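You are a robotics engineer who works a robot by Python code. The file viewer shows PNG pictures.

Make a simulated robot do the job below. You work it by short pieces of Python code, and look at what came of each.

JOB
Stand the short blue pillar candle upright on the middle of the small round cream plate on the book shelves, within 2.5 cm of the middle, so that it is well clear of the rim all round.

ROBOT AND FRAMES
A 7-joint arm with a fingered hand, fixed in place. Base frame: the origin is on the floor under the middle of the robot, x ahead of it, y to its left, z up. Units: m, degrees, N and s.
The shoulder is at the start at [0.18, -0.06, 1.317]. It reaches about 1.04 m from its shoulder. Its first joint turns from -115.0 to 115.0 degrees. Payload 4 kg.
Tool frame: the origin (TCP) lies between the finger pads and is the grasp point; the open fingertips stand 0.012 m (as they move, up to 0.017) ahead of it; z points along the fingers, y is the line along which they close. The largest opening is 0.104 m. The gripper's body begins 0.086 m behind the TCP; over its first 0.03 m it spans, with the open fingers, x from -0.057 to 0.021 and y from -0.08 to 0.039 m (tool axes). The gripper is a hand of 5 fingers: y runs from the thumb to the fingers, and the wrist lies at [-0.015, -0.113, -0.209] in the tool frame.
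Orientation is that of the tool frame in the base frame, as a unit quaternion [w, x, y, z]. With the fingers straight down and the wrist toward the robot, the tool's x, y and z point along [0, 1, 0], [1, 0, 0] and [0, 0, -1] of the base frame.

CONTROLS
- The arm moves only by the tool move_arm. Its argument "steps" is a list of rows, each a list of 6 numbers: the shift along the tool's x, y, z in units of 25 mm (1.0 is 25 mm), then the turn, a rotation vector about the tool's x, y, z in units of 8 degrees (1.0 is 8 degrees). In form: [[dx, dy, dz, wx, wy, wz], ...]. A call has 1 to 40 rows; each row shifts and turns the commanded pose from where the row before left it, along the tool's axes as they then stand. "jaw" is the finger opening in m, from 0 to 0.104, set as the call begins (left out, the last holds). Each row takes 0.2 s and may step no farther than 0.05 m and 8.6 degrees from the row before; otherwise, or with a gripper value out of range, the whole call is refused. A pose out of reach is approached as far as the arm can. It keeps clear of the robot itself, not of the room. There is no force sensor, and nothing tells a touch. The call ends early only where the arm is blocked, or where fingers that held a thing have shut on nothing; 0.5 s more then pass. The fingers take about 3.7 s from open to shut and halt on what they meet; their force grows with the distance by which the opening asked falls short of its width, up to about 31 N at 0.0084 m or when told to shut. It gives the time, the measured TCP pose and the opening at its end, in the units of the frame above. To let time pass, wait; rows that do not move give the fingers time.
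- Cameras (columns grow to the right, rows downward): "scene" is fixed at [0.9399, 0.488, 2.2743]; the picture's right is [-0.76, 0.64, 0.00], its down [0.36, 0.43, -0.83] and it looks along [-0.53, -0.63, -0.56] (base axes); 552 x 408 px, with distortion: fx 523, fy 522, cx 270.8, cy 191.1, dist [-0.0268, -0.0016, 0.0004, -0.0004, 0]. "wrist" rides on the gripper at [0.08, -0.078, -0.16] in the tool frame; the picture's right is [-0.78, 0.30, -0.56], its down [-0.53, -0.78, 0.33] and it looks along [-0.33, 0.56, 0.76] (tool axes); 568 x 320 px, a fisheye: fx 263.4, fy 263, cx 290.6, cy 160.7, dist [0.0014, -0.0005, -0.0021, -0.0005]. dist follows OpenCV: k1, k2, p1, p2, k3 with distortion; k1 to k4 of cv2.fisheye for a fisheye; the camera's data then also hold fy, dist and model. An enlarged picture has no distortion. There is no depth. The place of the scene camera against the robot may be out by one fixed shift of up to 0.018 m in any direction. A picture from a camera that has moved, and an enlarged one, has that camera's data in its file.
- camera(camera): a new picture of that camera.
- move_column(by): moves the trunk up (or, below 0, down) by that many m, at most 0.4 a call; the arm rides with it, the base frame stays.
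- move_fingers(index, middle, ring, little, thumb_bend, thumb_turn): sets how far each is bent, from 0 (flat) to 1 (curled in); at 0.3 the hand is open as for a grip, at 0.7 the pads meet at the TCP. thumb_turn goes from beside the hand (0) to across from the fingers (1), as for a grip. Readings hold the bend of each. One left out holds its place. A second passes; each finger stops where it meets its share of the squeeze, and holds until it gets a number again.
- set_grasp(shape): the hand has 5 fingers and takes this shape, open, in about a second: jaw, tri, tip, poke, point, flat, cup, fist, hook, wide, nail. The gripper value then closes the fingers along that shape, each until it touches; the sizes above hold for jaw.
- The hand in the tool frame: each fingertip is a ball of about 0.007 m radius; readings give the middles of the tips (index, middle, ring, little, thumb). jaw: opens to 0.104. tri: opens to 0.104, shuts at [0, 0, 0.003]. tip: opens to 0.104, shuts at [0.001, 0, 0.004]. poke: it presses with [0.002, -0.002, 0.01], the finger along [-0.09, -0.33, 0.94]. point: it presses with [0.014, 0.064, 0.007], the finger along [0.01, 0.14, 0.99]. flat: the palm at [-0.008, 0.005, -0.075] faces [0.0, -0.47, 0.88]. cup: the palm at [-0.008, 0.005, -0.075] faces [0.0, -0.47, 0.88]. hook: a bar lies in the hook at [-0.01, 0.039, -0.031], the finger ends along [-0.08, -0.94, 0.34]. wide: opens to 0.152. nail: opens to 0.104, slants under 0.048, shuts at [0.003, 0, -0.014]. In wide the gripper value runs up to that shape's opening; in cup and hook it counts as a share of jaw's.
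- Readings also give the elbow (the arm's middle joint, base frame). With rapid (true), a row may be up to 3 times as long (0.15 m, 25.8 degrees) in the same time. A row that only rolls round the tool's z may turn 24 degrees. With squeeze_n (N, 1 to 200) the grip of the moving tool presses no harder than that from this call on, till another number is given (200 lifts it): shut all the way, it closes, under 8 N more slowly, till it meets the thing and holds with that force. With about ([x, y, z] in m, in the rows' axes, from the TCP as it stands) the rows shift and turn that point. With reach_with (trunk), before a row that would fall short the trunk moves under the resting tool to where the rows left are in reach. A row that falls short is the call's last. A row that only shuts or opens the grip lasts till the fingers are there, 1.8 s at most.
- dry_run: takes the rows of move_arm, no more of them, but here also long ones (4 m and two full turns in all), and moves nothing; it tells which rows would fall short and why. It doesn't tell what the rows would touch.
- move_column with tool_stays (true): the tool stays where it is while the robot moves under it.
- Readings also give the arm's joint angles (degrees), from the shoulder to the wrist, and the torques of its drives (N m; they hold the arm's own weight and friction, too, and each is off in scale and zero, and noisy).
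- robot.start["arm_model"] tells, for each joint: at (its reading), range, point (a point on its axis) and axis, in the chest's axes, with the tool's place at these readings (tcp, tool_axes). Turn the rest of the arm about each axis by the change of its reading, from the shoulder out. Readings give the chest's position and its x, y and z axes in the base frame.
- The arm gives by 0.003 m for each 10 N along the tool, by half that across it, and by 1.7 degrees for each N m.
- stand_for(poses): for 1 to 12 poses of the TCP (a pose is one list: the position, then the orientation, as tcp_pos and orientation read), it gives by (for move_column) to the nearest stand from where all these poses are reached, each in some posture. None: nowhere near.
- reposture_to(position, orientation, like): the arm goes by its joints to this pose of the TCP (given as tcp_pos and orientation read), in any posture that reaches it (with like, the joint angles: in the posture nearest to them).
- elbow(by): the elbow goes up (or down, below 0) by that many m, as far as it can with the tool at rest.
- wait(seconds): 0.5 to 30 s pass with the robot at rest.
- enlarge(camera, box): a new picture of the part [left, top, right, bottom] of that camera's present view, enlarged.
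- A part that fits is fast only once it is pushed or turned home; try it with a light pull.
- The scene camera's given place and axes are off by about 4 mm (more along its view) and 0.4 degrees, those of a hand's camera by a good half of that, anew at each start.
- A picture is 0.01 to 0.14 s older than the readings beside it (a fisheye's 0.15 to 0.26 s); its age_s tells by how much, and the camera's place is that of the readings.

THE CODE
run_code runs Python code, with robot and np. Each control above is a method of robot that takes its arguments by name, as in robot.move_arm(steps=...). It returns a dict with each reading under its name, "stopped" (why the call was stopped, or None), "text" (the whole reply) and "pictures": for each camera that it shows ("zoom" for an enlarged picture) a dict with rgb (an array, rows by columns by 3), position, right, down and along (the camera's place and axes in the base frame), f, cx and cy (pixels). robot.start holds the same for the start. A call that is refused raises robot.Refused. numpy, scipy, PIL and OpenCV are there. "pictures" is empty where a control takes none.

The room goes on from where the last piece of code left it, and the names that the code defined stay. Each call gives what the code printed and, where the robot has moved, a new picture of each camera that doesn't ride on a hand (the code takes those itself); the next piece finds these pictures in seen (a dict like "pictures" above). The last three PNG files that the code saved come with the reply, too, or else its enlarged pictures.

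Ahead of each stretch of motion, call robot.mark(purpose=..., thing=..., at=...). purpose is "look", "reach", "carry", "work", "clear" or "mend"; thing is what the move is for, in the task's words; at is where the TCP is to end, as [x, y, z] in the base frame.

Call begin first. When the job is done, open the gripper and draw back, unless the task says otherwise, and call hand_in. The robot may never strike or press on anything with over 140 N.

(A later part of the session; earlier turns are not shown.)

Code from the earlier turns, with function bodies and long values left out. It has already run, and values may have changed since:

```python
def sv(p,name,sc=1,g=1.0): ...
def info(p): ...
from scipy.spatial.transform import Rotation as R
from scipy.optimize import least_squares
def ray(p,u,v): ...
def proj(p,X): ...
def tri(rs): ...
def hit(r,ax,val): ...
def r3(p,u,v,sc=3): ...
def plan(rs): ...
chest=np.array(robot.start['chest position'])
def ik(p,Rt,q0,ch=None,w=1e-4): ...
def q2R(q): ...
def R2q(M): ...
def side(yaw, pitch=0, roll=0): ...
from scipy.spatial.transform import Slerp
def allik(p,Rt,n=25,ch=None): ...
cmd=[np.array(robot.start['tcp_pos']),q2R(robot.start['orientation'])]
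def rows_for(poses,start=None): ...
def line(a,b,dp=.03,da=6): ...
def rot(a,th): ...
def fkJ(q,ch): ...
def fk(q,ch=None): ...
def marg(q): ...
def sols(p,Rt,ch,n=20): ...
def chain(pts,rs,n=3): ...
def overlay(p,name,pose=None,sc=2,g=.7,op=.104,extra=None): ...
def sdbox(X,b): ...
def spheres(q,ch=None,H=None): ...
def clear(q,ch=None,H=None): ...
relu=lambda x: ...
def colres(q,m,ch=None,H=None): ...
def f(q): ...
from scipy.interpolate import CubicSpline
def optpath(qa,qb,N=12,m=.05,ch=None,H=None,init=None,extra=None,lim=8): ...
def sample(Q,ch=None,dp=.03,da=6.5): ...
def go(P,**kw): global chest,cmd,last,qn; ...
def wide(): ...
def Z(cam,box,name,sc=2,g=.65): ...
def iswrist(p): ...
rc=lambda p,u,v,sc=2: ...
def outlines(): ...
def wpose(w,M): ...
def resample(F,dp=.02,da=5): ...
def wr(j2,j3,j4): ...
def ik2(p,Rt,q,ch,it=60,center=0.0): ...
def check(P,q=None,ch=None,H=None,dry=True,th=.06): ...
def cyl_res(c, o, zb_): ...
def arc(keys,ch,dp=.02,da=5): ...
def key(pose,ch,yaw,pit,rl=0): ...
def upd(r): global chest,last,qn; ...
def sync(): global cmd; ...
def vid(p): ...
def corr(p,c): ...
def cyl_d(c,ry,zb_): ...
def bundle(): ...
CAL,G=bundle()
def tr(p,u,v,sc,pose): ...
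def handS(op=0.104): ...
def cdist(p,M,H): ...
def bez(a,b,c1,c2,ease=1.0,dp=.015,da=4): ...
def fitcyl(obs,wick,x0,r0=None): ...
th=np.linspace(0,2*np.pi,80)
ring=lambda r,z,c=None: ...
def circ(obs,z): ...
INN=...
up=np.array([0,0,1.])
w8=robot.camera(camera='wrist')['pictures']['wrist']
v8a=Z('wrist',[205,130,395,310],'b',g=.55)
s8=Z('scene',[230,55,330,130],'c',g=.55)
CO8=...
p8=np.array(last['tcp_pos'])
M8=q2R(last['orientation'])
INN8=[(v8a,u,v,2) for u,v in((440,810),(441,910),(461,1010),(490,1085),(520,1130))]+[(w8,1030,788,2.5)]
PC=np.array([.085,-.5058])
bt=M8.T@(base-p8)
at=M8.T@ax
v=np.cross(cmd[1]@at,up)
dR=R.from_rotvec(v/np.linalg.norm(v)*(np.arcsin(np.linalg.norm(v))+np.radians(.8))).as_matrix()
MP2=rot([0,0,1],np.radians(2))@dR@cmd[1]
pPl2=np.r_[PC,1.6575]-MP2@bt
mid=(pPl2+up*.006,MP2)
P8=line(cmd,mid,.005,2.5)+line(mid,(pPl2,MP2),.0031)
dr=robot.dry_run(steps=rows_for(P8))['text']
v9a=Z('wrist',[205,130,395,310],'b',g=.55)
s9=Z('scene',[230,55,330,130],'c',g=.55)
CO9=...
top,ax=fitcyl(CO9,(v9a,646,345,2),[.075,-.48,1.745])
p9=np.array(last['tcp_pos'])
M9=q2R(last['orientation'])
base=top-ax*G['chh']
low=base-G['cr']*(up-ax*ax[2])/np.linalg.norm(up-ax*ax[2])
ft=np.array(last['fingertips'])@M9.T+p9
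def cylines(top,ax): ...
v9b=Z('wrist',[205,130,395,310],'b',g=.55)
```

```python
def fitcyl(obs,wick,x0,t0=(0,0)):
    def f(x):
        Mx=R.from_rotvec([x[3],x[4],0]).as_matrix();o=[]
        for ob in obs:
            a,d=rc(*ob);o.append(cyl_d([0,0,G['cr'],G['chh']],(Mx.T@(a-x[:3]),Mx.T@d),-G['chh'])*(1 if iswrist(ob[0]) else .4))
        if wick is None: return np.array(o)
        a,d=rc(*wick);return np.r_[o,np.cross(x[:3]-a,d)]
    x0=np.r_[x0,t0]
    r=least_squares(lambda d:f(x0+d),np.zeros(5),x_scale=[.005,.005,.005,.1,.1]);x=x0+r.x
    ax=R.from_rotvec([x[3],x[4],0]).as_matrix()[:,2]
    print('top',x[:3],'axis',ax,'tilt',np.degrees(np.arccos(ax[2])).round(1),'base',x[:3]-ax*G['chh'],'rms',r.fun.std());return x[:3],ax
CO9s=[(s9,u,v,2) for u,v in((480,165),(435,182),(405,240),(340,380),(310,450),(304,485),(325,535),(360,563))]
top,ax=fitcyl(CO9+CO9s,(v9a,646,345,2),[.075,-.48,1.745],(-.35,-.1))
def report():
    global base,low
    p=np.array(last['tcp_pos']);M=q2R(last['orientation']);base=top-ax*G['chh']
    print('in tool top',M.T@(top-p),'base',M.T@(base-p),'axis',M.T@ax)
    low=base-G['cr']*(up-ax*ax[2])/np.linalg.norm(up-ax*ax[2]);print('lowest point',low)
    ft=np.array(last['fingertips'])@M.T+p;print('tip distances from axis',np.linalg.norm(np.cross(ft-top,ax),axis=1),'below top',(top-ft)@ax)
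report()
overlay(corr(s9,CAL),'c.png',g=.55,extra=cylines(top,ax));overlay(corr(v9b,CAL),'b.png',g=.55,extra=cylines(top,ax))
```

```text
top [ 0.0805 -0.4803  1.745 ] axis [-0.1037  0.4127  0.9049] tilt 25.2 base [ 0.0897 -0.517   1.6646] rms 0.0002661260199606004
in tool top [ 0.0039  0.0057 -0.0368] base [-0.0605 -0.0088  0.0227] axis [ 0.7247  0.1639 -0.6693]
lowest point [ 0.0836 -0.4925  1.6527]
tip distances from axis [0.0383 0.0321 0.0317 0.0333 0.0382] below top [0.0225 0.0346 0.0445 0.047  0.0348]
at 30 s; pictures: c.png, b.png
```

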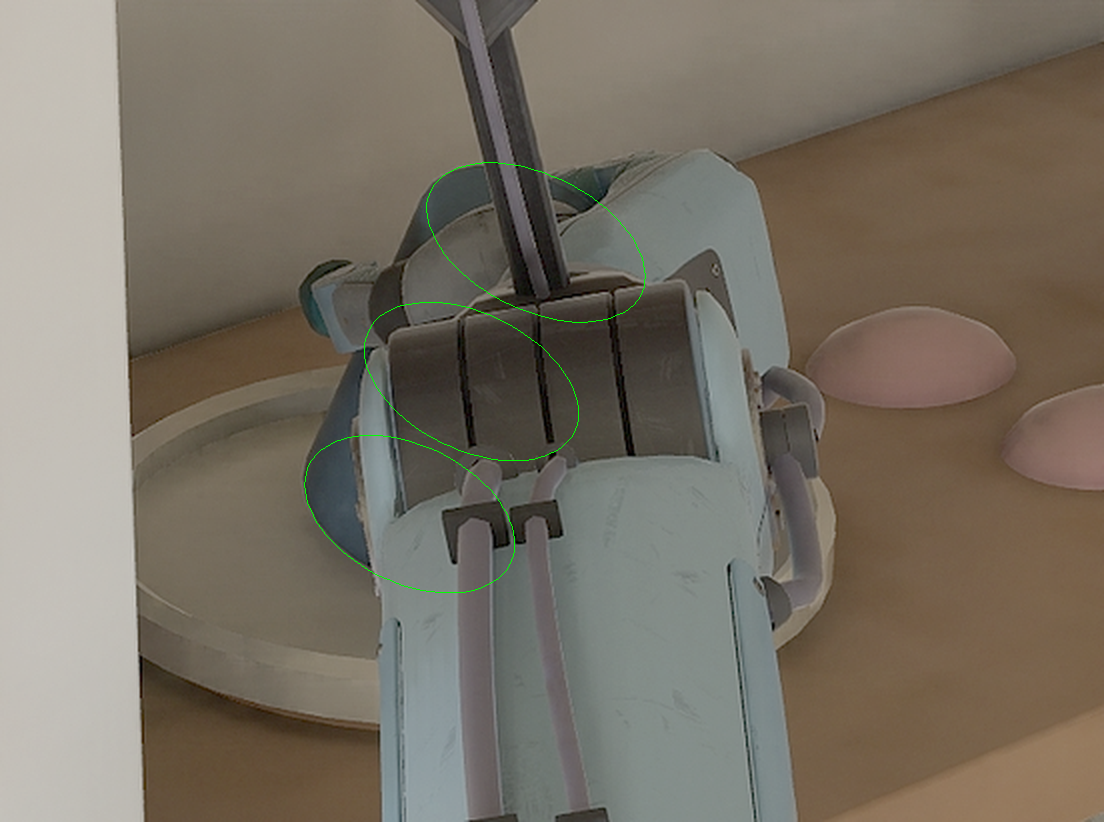

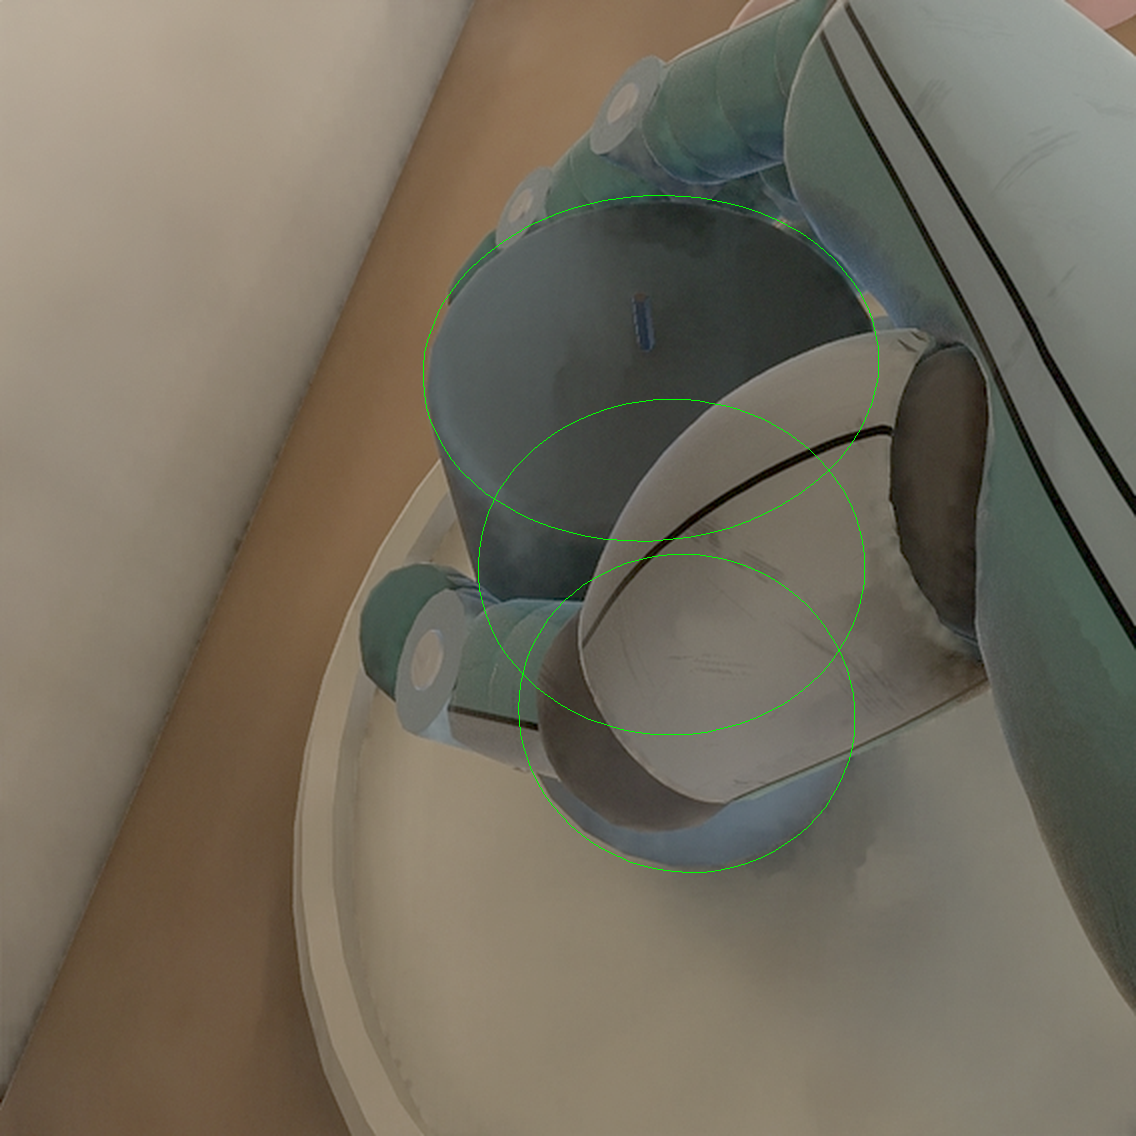

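```python
piv=np.array([.085,-.491,1.658]);v=np.cross(ax,up);v/=np.linalg.norm(v);c0=[cmd[0].copy(),cmd[1].copy()]
def F(t):
    D=rot([0,0,1],np.radians(16)*t)@rot(v,np.radians(24)*t)
    return (piv+D@(c0[0]-piv)+np.array([-.010,.008,0])*(1-np.cos(np.pi*t))/2+up*.002*np.sin(np.pi*t),D@c0[1])
P10=resample(F,.008,3.5)
D=F(1)[1]@c0[1].T;print('base ends',F(1)[0]+D@(base+[.0016,.002,.004]-c0[0]))
check(P10,H=handS(.04),th=.05)
```

```text
base ends [ 0.0888 -0.5062  1.6576]
[ 0.084 -0.517  1.728] cam [ 0.17 -0.4   1.86] [ -15.   41. -138.  117.   17.   21.   84.] 0.0 {'wall': 0.045, 'shelves': 0.036, 'plate': 0.015}
[ 0.085 -0.519  1.728] cam [ 0.17 -0.4   1.86] [ -16.   40. -139.  116.   18.   22.   80.] 0.0 {'wall': 0.049, 'shelves': 0.037, 'plate': 0.016}
[ 0.086 -0.521  1.727] cam [ 0.17 -0.41  1.86] [ -16.   39. -139.  115.   19.   24.   75.] 0.0 {'shelves': 0.038, 'plate': 0.016}
[ 0.086 -0.522  1.726] cam [ 0.17 -0.41  1.86] [ -16.   38. -139.  114.   21.   25.   70.] 0.0 {'shelves': 0.038, 'plate': 0.017}
[ 0.087 -0.524  1.724] cam [ 0.17 -0.42  1.87] [ -15.   37. -139.  113.   23.   27.   65.] 0.0 {'shelves': 0.039, 'plate': 0.017}
[ 0.088 -0.525  1.722] cam [ 0.17 -0.42  1.87] [ -15.   37. -139.  112.   26.   29.   60.] 0.0 {'shelves': 0.039, 'plate': 0.017}
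[ 0.089 -0.526  1.719] cam [ 0.17 -0.43  1.87] [ -13.   37. -139.  111.   29.   31.   54.] 0.0 {'shelves': 0.038, 'plate': 0.017}
[ 0.09  -0.527  1.717] cam [ 0.17 -0.43  1.87] [ -12.   37. -139.  110.   31.   33.   49.] 0.0 {'shelves': 0.038, 'plate': 0.016}
[ 0.093 -0.529  1.714] cam [ 0.18 -0.44  1.87] [ -11.   37. -138.  110.   33.   34.   45.] 0.0 {'shelves': 0.037, 'plate': 0.015}
every row is in reach
fingertips at the last pose, as now bent (base frame): [[0.073, -0.542, 1.72], [0.066, -0.532, 1.707], [0.058, -0.521, 1.698], [0.053, -0.501, 1.695], [0.119, -0.525, 1.708]]
at 30 s; pictures: scene
```

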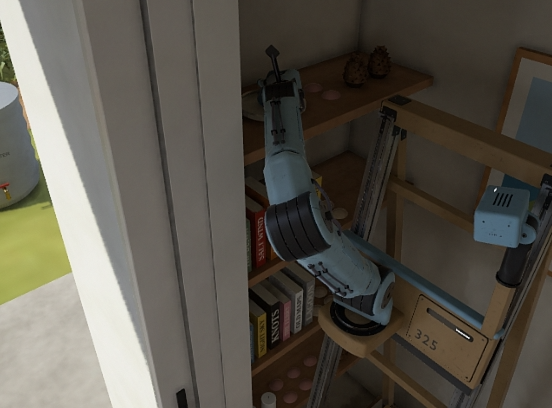

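```python
robot.mark(purpose='mend',thing='short blue pillar candle',at=P10[-1][0].tolist())
go(P10);print(clear(qn,H=handS(.04)))
w10=robot.camera(camera='wrist')['pictures']['wrist'];sv(w10,'a.png',2.5,.6)
v10=Z('wrist',[205,130,395,310],'b',g=.55)
s10=Z('scene',[230,55,330,130],'c',g=.55)
```

```text
clock: 32.8
tcp_pos: [0.0926, -0.529, 1.714]
orientation: [0.308, 0.739, -0.532, 0.275]
gripper_width: 0.046
shape: jaw
bend: [0.53, 0.53, 0.52, 0.52, 0.52, 1.0]
fingertips: [[0.0063, 0.03, 0.0041], [-0.0117, 0.0304, 0.0042], [-0.0266, 0.031, 0.0006], [-0.0427, 0.0326, -0.0122], [0.0001, -0.0299, 0.0035]]
joint angles: [-26.3, 29.6, -142.2, 109.4, 6.6, 30.5, 66.7]
joint torques: [-1.6, -4.05, -2.72, -11.1, -0.25, -1.09, 0.06]
elbow: [0.3439, -0.0013, 1.7555]
joints allow a turn about the tool's z of: [140.0, -10.0]
trunk travel left (down, up): [-0.906, 0.004]
chest position: [0.1702, 0.0002, 1.3713]
chest axes: [[1.0, 0.0, -0.0004], [0.0, 1.0, 0.0004], [0.0004, -0.0004, 1.0]]
err [-0.0003 -0.0003  0.0001] [ 0.2174  0.1011 -0.2267]
{'wall': 0.077, 'shelves': 0.039, 'plate': 0.017, 'upper': 0.117, 'back': 0.117, 'frame': 0.122, 'head': 0.107}
at 33 s; pictures: scene, a.png, b.png, c.png
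```

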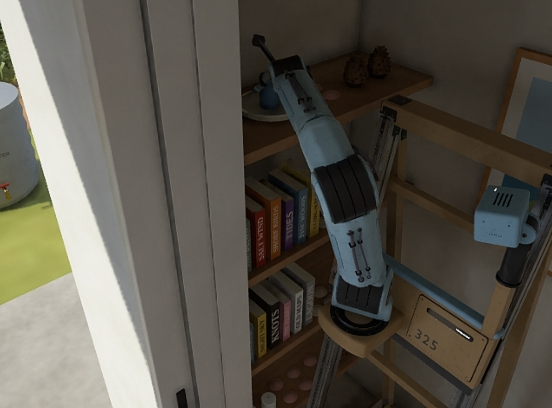

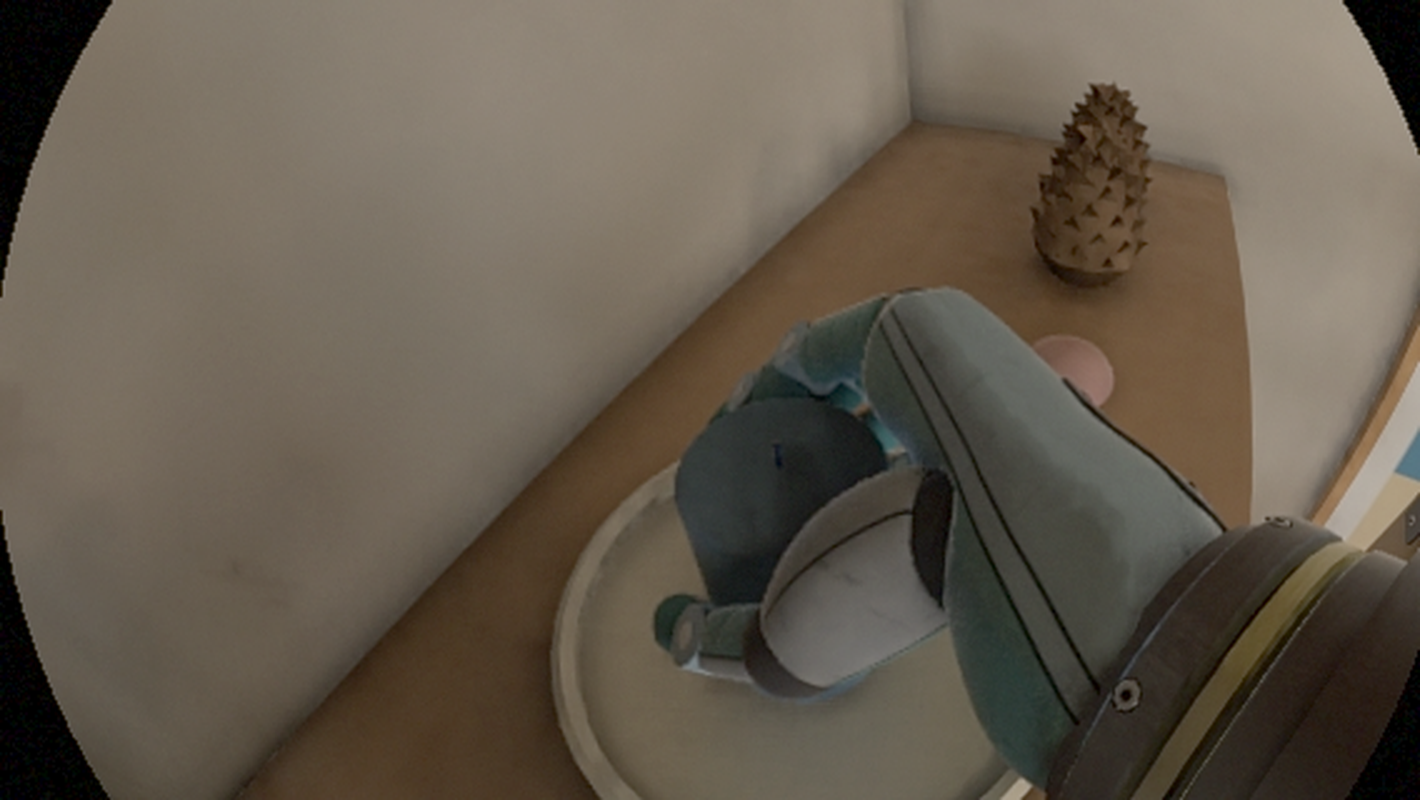

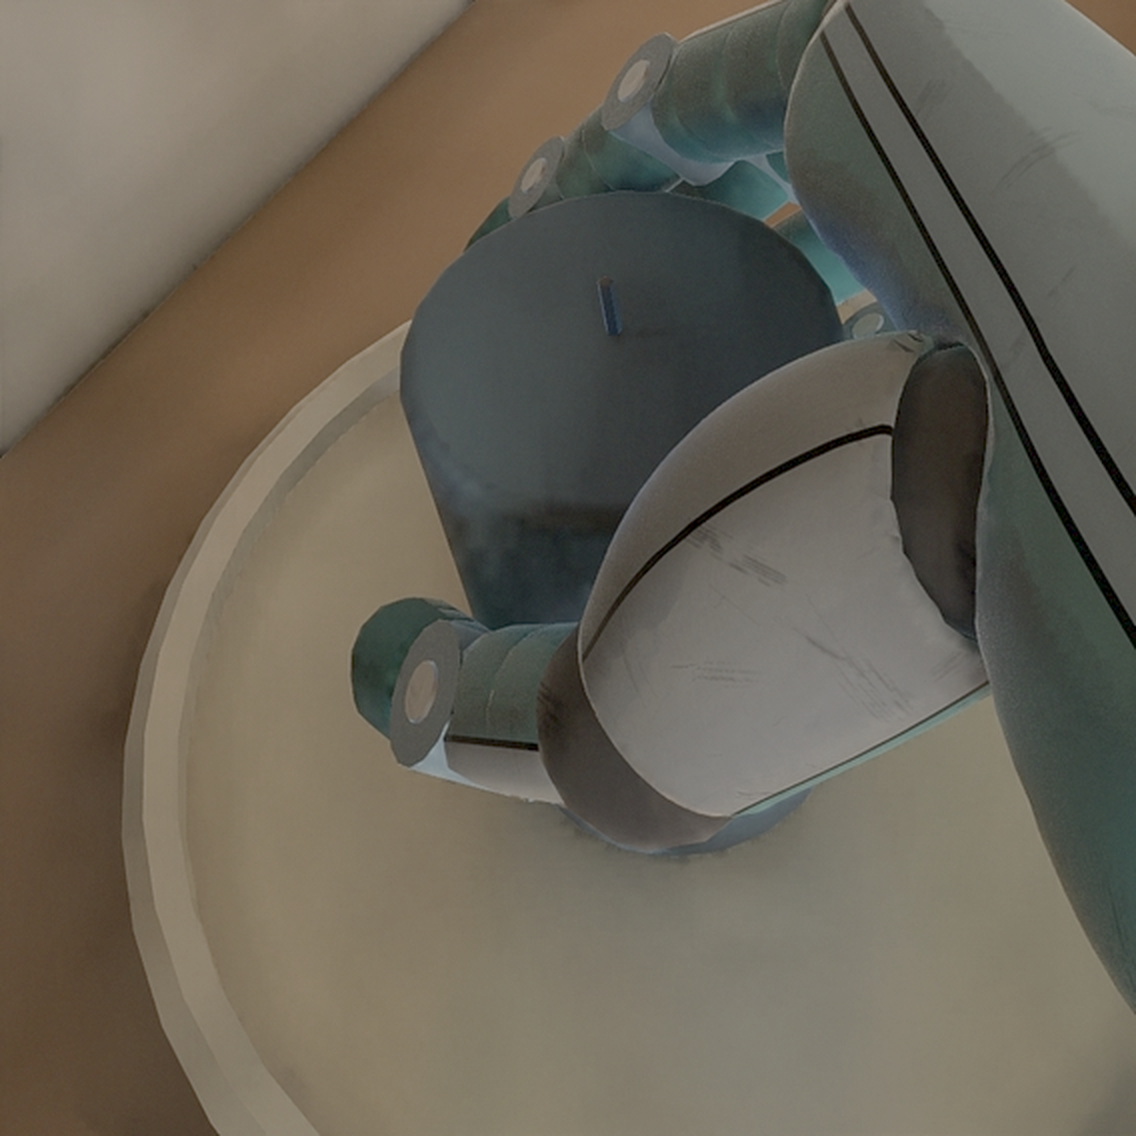

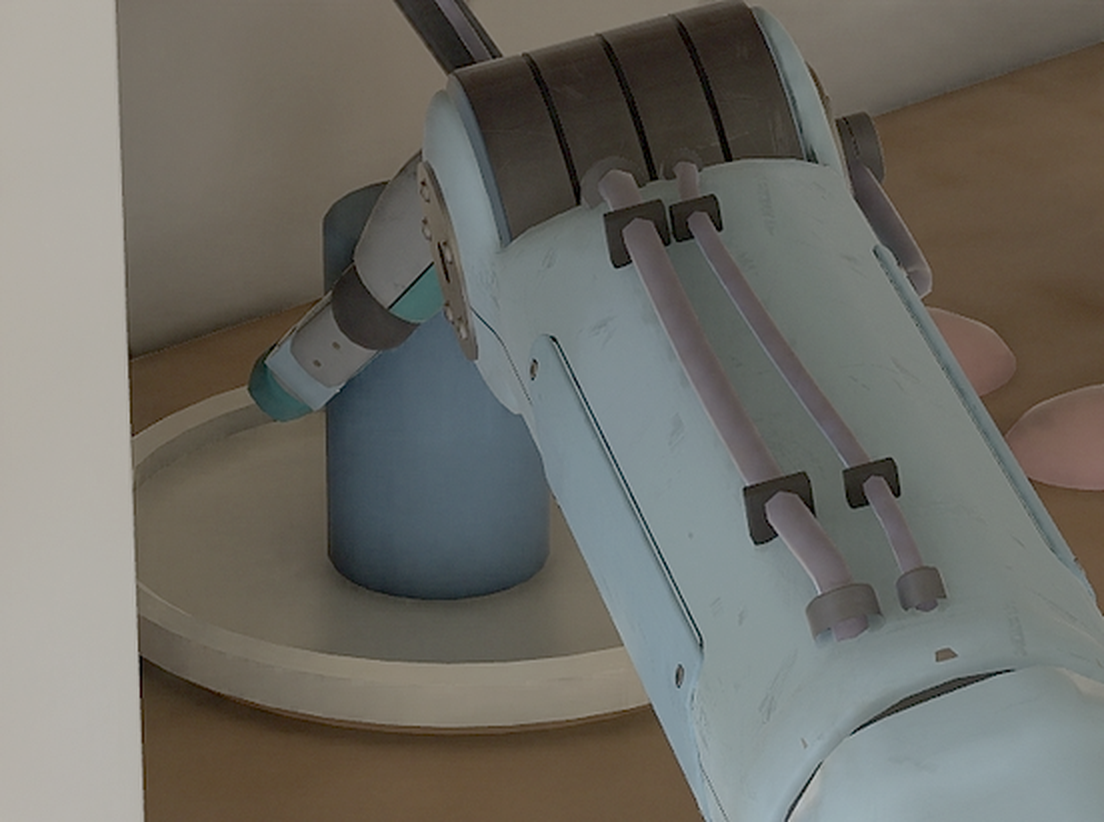

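```python
CO10=[(v10,u,v,2) for u,v in((620,190),(535,207),(465,252),(418,310),(401,385),(425,470),(465,590),(730,207),(800,255),(838,318),(575,820),(660,855),(730,848),(795,812))]+[(s10,u,v,2) for u,v in((380,183),(335,203),(323,250),(327,450),(329,550),(370,588),(440,600),(510,585),(549,545),(550,500))]
top,ax=fitcyl(CO10,(v10,614,330,2),[.088,-.505,1.745]);report()
INN10=[(v10,u,v,2) for u,v in((400,365),(320,430),(240,535),(195,650),(178,770),(190,900),(230,1025),(315,1130))]+[(w10,1015,785,2.5)]+[(s10,u,v,2) for u,v in((140,470),(200,425),(245,408),(170,610),(300,650),(440,663),(600,650))]
pc=circ(INN10,1.667);print(pc,'offset',base[:2]-pc[0][:2])
C=(top[:2]+base[:2])/2
def cdist(p,M,H):
    X=H[:,:3]@M.T+p;return (np.hypot(relu(np.linalg.norm(X[:,:2]-C,axis=1)-G['cr']),relu(X[:,2]-1.747))-H[:,3]).min()
print(cmd[1],key(cmd,chest,0,0))
H=handS(.095)
b1=(cmd[0]+np.array([0,.035,.04]),cmd[1]);print(key(b1,chest,0,0))
b2=wpose([chest[0]+.226*np.cos(np.radians(-70)),-.0595+.226*np.sin(np.radians(-70)),1.85],side(-88,10));print(b2[0])
S=Slerp([0,1],R.from_matrix([cmd[1],b2[1]]));c0=[cmd[0].copy(),cmd[1].copy()]
k1=c0[0]+[0,.03,.035];k2=b2[0]+[-.03,-.025,-.01]
P11=resample(lambda t:((1-t)**3*c0[0]+3*(1-t)**2*t*k1+3*(1-t)*t*t*k2+t**3*b2[0],S(t**1.2).as_matrix()),.014,4)
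check(P11,H=H);print([round(cdist(p,M,H),4) for p,M in [cmd]+P11]);print([np.round(key(x,chest,0,0)[:3],3).tolist() for x in P11])
```

```text
top [ 0.0858 -0.509   1.7444] axis [-0.0109 -0.0131  0.9999] tilt 1.0 base [ 0.0867 -0.5079  1.6555] rms 0.0002932141045095082
in tool top [ 0.008   0.0066 -0.0355] base [-0.0577 -0.0091  0.0223] axis [ 0.7393  0.1763 -0.6498]
lowest point [ 0.0689 -0.5293  1.655 ]
tip distances from axis [0.0399 0.035  0.0331 0.0385 0.0387] below top [0.0229 0.0362 0.0447 0.0481 0.0376]
(array([ 0.084 , -0.5049,  0.0857]), np.float64(0.00141424891947014)) offset [ 0.0028 -0.0029]
[[ 0.2836 -0.9554  0.0829]
 [-0.6132 -0.2471 -0.7503]
 [ 0.7373  0.1619 -0.6559]] [np.float64(-88.11608130780567), np.float64(0.2754146916072185), np.float64(1.8216096147360705), 0, 0, 0]
[np.float64(-87.84189014731638), np.float64(0.24043636288368903), np.float64(1.8616096147360706), 0, 0, 0]
[ 0.1418 -0.4841  1.8285]
[ 0.093 -0.521  1.725] cam [ 0.17 -0.43  1.87] [ -22.   33. -142.  110.   17.   31.   60.] 0.0 {'shelves': 0.05, 'plate': 0.029}
[ 0.095 -0.516  1.736] cam [ 0.17 -0.42  1.88] [ -19.   35. -143.  110.   24.   32.   55.] 0.0 {'plate': 0.039}
[ 0.097 -0.512  1.748] cam [ 0.18 -0.41  1.89] [ -16.   38. -143.  109.   31.   34.   52.] 0.0 {'plate': 0.049}
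[ 0.1   -0.508  1.761] cam [ 0.18 -0.4   1.9 ] [ -13.   40. -144.  109.   36.   35.   50.] 0.0 {'plate': 0.059}
[ 0.104 -0.506  1.773] cam [ 0.18 -0.39  1.91] [ -11.   41. -144.  108.   40.   36.   50.] 0.0 {}
[ 0.108 -0.504  1.785] cam [ 0.18 -0.38  1.92] [ -10.   43. -145.  108.   42.   36.   51.] 0.0 {'wall': 0.057}
[ 0.113 -0.501  1.797] cam [ 0.19 -0.38  1.93] [ -10.   44. -145.  108.   44.   36.   53.] 0.0 {'wall': 0.053, 'upper': 0.059}
[ 0.119 -0.498  1.808] cam [ 0.19 -0.37  1.93] [ -10.   45. -146.  108.   44.   35.   56.] 0.0 {'wall': 0.05, 'upper': 0.054}
[ 0.126 -0.495  1.817] cam [ 0.2  -0.36  1.94] [ -10.   46. -146.  108.   44.   34.   60.] 0.0 {'wall': 0.047, 'upper': 0.05}
[ 0.134 -0.49   1.824] cam [ 0.21 -0.35  1.94] [ -11.   48. -146.  108.   43.   33.   65.] 0.0 {'wall': 0.043, 'upper': 0.051}
[ 0.142 -0.484  1.828] cam [ 0.21 -0.34  1.94] [ -13.   49. -147.  109.   42.   31.   70.] 0.0 {'wall': 0.034, 'upper': 0.055}
every row is in reach
fingertips at the last pose, as now bent (base frame): [[0.112, -0.491, 1.834], [0.112, -0.488, 1.817], [0.111, -0.482, 1.802], [0.108, -0.467, 1.788], [0.172, -0.487, 1.828]]
[np.float64(-0.0041), np.float64(0.0021), np.float64(0.01), np.float64(0.011), np.float64(0.0098), np.float64(0.0086), np.float64(0.0135), np.float64(0.0187), np.float64(0.0238), np.float64(0.0292), np.float64(0.0333), np.float64(0.0361)]
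[[-87.842, 0.266, 1.828], [-87.304, 0.257, 1.833], [-86.521, 0.251, 1.839], [-85.5, 0.245, 1.844], [-84.232, 0.241, 1.849], [-82.692, 0.237, 1.853], [-80.831, 0.234, 1.856], [-78.569, 0.232, 1.858], [-75.976, 0.23, 1.858], [-73.123, 0.228, 1.855], [-70.0, 0.226, 1.85]]
at 33 s; pictures: scene
```

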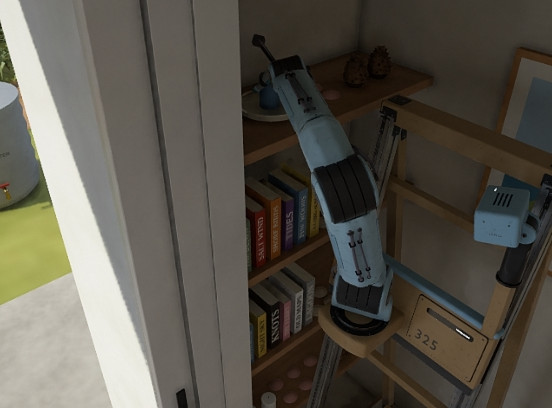

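```python
def wp(h,r,z,yaw,pit): return wpose([chest[0]+r*np.cos(np.radians(h)),-.0595+r*np.sin(np.radians(h)),z],side(yaw,pit))
from scipy.spatial.transform import RotationSpline
K2=wp(-80,.228,1.83,-90,14)
K=[tuple(cmd),(cmd[0]+np.array([-.004,.024,.036]),Slerp([0,1],R.from_matrix([cmd[1],K2[1]]))(.3).as_matrix()),K2,wp(-60,.213,1.79,-100,-1),wp(-30,.232,1.80,-113,0)]
ts=[0,.17,.4,.65,1];cs=CubicSpline(ts,[key(k,chest,0,0)[:3] for k in K],bc_type='natural');rs=RotationSpline(ts,R.from_matrix([k[1] for k in K]))
def F(t):
    h,r,z=cs(t);return wpose([chest[0]+r*np.cos(np.radians(h)),-.0595+r*np.sin(np.radians(h)),z],rs(t).as_matrix())
P11=resample(F,.016,4.5);H=handS(.104)
check(P11,H=H);print([round(float(cdist(p,M,H)),4) for p,M in [cmd]+P11]);print([np.round(key(x,chest,0,0)[:3],3).tolist() for x in P11])
```

```text
[ 0.091 -0.52   1.726] cam [ 0.17 -0.42  1.88] [ -22.   33. -142.  110.   17.   31.   60.] 0.0 {'shelves': 0.052, 'plate': 0.03}
[ 0.089 -0.511  1.738] cam [ 0.17 -0.41  1.89] [ -18.   36. -143.  110.   25.   32.   55.] 0.0 {'plate': 0.04}
[ 0.089 -0.504  1.752] cam [ 0.17 -0.4   1.89] [ -15.   39. -144.  110.   32.   33.   52.] 0.0 {'plate': 0.05}
[ 0.089 -0.501  1.762] cam [ 0.17 -0.39  1.9 ] [ -12.   41. -145.  110.   38.   34.   51.] 0.0 {'plate': 0.057}
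[ 0.09  -0.499  1.772] cam [ 0.17 -0.38  1.91] [ -10.   43. -145.  111.   42.   34.   52.] 0.0 {}
[ 0.092 -0.497  1.78 ] cam [ 0.17 -0.37  1.91] [  -9.   44. -145.  111.   45.   34.   54.] 0.0 {}
[ 0.094 -0.495  1.787] cam [ 0.17 -0.36  1.91] [  -8.   46. -145.  112.   47.   33.   57.] 0.0 {'wall': 0.057}
[ 0.097 -0.49   1.794] cam [ 0.17 -0.35  1.91] [  -8.   48. -145.  113.   48.   31.   60.] 0.0 {'wall': 0.052}
[ 0.101 -0.483  1.8  ] cam [ 0.18 -0.34  1.91] [  -8.   50. -146.  114.   48.   28.   64.] 0.0 {'wall': 0.048}
[ 0.108 -0.472  1.804] cam [ 0.19 -0.33  1.9 ] [  -9.   52. -146.  116.   46.   26.   69.] 0.0 {'wall': 0.045}
[ 0.115 -0.459  1.807] cam [ 0.21 -0.31  1.9 ] [ -10.   55. -147.  118.   43.   24.   74.] 0.0 {'wall': 0.038}
[ 0.121 -0.445  1.808] cam [ 0.22 -0.3   1.89] [ -14.   55. -147.  119.   30.   20.   88.] 0.0001 {'wall': 0.032}
[ 0.128 -0.432  1.809] cam [ 0.23 -0.29  1.89] [ -18.   56. -147.  120.   14.   19.  105.] 0.0002 {'wall': 0.029}
[ 0.135 -0.418  1.809] cam [ 0.24 -0.27  1.88] [ -21.   57. -147.  121.   -1.   20.  119.] 0.0002 {'wall': 0.029}
[ 0.143 -0.405  1.808] cam [ 0.26 -0.26  1.88] [ -24.   58. -147.  121.  -12.   22.  129.] 0.0001 {'wall': 0.032}
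[ 0.15  -0.391  1.808] cam [ 0.27 -0.25  1.88] [ -27.   58. -147.  121.  -18.   26.  135.] 0.0 {'wall': 0.037}
[ 0.158 -0.378  1.808] cam [ 0.28 -0.24  1.88] [ -29.   59. -147.  120.  -22.   30.  138.] 0.0 {'wall': 0.044}
[ 0.166 -0.365  1.809] cam [ 0.29 -0.24  1.89] [ -31.   60. -147.  120.  -24.   34.  140.] 0.0 {'wall': 0.047}
[ 0.173 -0.351  1.81 ] cam [ 0.3  -0.23  1.89] [ -33.   60. -147.  119.  -27.   38.  141.] 0.0 {'wall': 0.051}
[ 0.179 -0.338  1.812] cam [ 0.31 -0.22  1.89] [ -35.   60. -147.  118.  -29.   42.  143.] 0.0 {'wall': 0.056}
[ 0.185 -0.324  1.815] cam [ 0.32 -0.21  1.9 ] [ -38.   61. -147.  117.  -31.   46.  144.] 0.0 {}
every row is in reach
fingertips at the last pose, as now bent (base frame): [[0.157, -0.317, 1.821], [0.157, -0.317, 1.804], [0.157, -0.313, 1.788], [0.16, -0.301, 1.772], [0.212, -0.339, 1.815]]
[-0.0035, 0.0058, 0.0182, 0.0221, 0.0231, 0.0247, 0.0242, 0.0245, 0.0256, 0.0282, 0.033, 0.0405, 0.05, 0.0611, 0.0735, 0.0869, 0.1012, 0.1163, 0.132, 0.1481, 0.1645, 0.181]
[[-88.066, 0.264, 1.827], [-87.862, 0.252, 1.833], [-87.308, 0.243, 1.837], [-86.482, 0.238, 1.838], [-85.41, 0.234, 1.838], [-84.04, 0.232, 1.837], [-82.283, 0.23, 1.835], [-79.986, 0.228, 1.83], [-76.943, 0.225, 1.823], [-73.055, 0.221, 1.814], [-68.772, 0.218, 1.805], [-64.614, 0.215, 1.797], [-60.498, 0.213, 1.791], [-56.355, 0.213, 1.787], [-52.204, 0.213, 1.785], [-48.107, 0.215, 1.785], [-44.126, 0.218, 1.787], [-40.309, 0.221, 1.789], [-36.68, 0.225, 1.793], [-33.245, 0.228, 1.796], [-30.0, 0.232, 1.8]]
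at 33 s; pictures: scene
```

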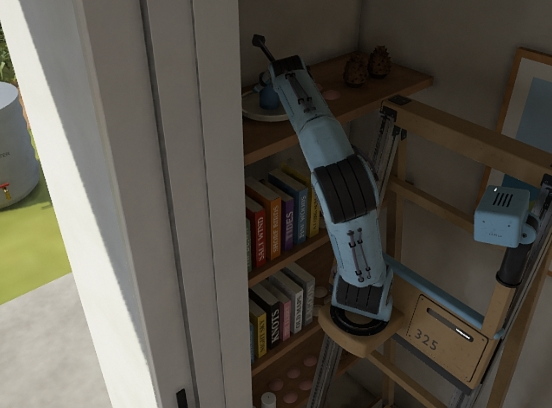

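```python
robot.mark(purpose='clear',thing='short blue pillar candle',at=P11[-1][0].tolist())
go([tuple(cmd)],jaw=.104)
if last['gripper_width']>.085:
    go(P11);print(clear(qn,H=H))
w11=robot.camera(camera='wrist')['pictures']['wrist'];sv(w11,'a.png',2.5,.6)
uv=proj(w11,np.r_[PC,1.68])[0];print(uv)
v11=Z('wrist',[int(max(0,uv[0]-85)),int(max(0,uv[1]-85)),int(min(568,uv[0]+85)),int(min(320,uv[1]+85))],'b',g=.55)
s11=Z('scene',[230,55,330,130],'c',g=.55)
```

```text
clock: 34.5
tcp_pos: [0.0927, -0.5292, 1.7143]
orientation: [0.308, 0.739, -0.532, 0.275]
gripper_width: 0.0962
shape: jaw
bend: [0.31, 0.3, 0.3, 0.33, 0.34, 0.98]
fingertips: [[0.0059, 0.0579, 0.0035], [-0.0112, 0.0586, 0.0036], [-0.0281, 0.0589, 0.0], [-0.042, 0.0541, -0.018], [0.0003, -0.0589, 0.0017]]
joint angles: [-26.3, 29.5, -142.2, 109.3, 6.6, 30.6, 66.7]
joint torques: [-1.51, -4.01, -2.1, -10.99, -0.34, -1.19, 0.08]
elbow: [0.343, -0.0004, 1.756]
joints allow a turn about the tool's z of: [140.0, -10.0]
trunk travel left (down, up): [-0.906, 0.004]
chest position: [0.1703, 0.0002, 1.3713]
chest axes: [[1.0, 0.0, -0.0004], [0.0, 1.0, 0.0004], [0.0004, -0.0004, 1.0]]
err [-0.0002 -0.0005  0.0004] [ 0.2174  0.1011 -0.2267]
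clock: 40.0
tcp_pos: [0.1864, -0.3246, 1.8139]
orientation: [0.589, 0.392, -0.589, 0.391]
gripper_width: 0.0962
shape: jaw
bend: [0.31, 0.3, 0.3, 0.33, 0.34, 0.98]
fingertips: [[0.0059, 0.0579, 0.0035], [-0.0112, 0.0586, 0.0036], [-0.0281, 0.0589, 0.0], [-0.042, 0.0541, -0.018], [0.0003, -0.0589, 0.0017]]
joint angles: [-39.0, 59.6, -146.7, 117.0, -33.5, 46.9, 145.6]
joint torques: [-0.54, -14.57, -3.6, -9.23, -1.05, -0.94, 0.06]
elbow: [0.4523, 0.1452, 1.6137]
joints allow a turn about the tool's z of: [20.0, -40.0]
trunk travel left (down, up): [-0.906, 0.004]
chest position: [0.1706, -0.0016, 1.3712]
chest axes: [[1.0, 0.0, -0.0006], [0.0, 1.0, 0.0001], [0.0006, -0.0001, 1.0]]
err [ 0.001  -0.0009 -0.0011] [0.0676 0.0447 0.2229]
{'wall': 0.062, 'shelves': 0.129, 'plate': 0.149, 'upper': 0.164, 'back': 0.307, 'frame': 0.122, 'head': 0.109}
[285.739  257.9751]
at 41 s; pictures: scene, a.png, b.png, c.png
```

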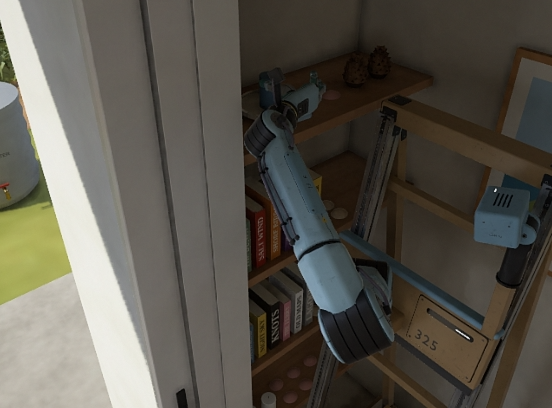

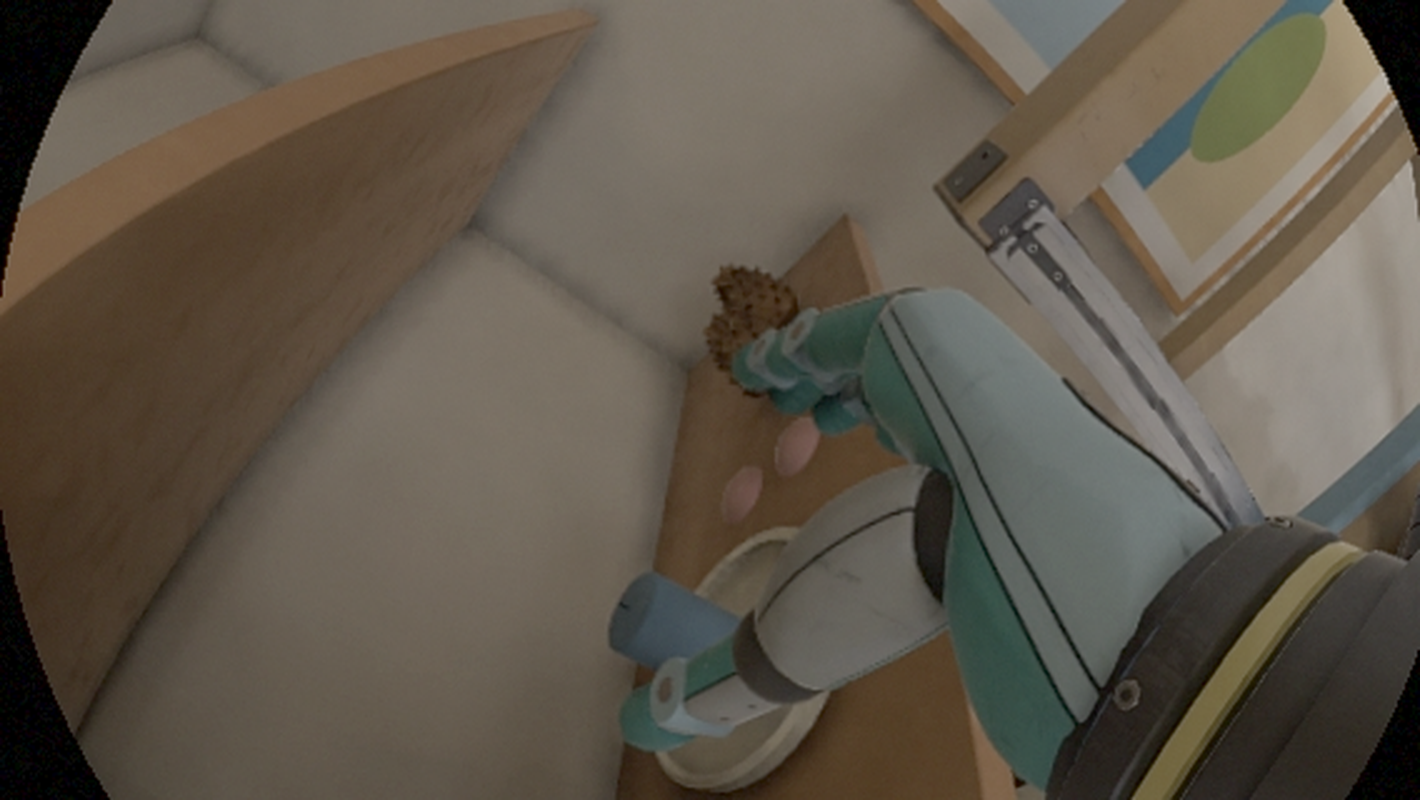

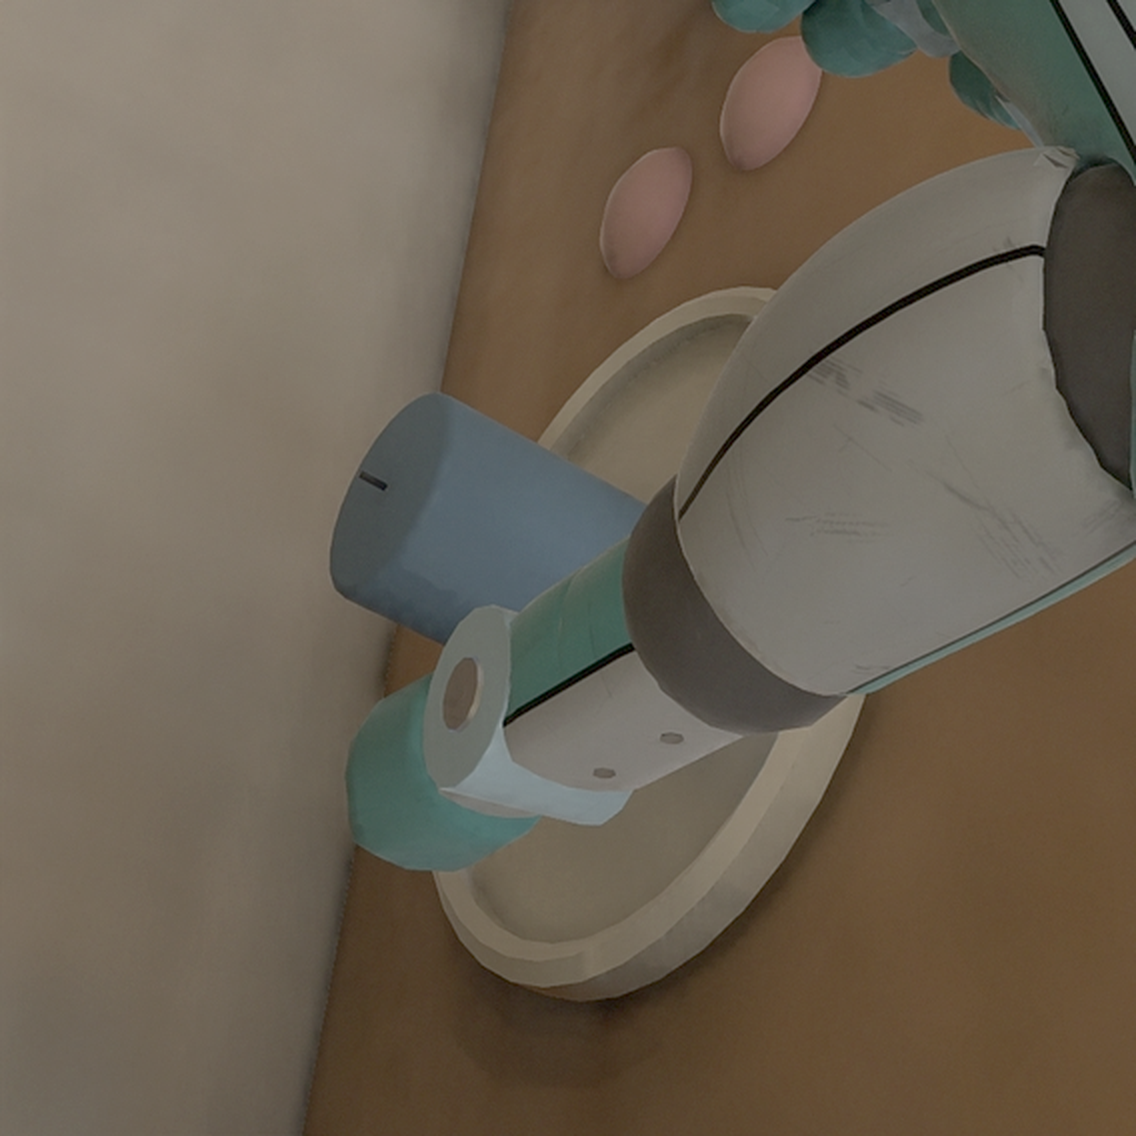

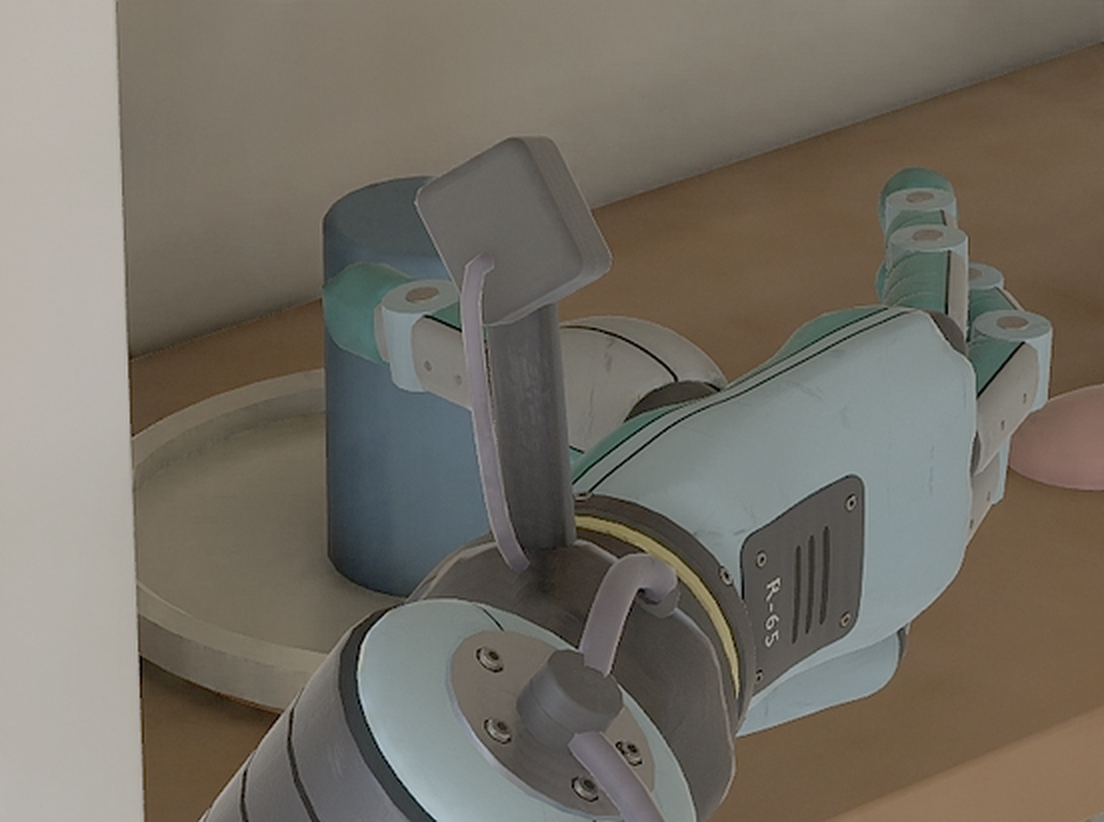

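```python
CO11=[(v11,u,v,2) for u,v in((437,393),(390,422),(350,485),(331,560),(342,594),(430,638),(530,440),(635,498))]+[(s11,u,v,2) for u,v in((410,177),(350,193),(323,235),(327,450),(329,550),(370,589))]
top,ax=fitcyl(CO11,(v11,384,487,2),[.087,-.507,1.745])
INN11=[(v11,u,v,2) for u,v in((730,313),(660,340),(560,438),(468,885),(495,924),(550,943),(620,919),(700,845),(770,745))]
pc=circ(INN11,1.667);print(pc,'offset',(top-ax*G['chh'])[:2]-pc[0][:2],top[:2]-pc[0][:2])
```

```text
top [ 0.0832 -0.5129  1.742 ] axis [-0.0205 -0.0268  0.9994] tilt 1.9 base [ 0.085  -0.5105  1.6532] rms 0.00024193141000442415
(array([ 0.0852, -0.5041,  0.0844]), np.float64(0.000633601652387926)) offset [-0.0002 -0.0064] [-0.002  -0.0088]
at 41 s; pictures: none, as the robot has not moved
```

Request:
hand_in()

```text
Handed in.
```

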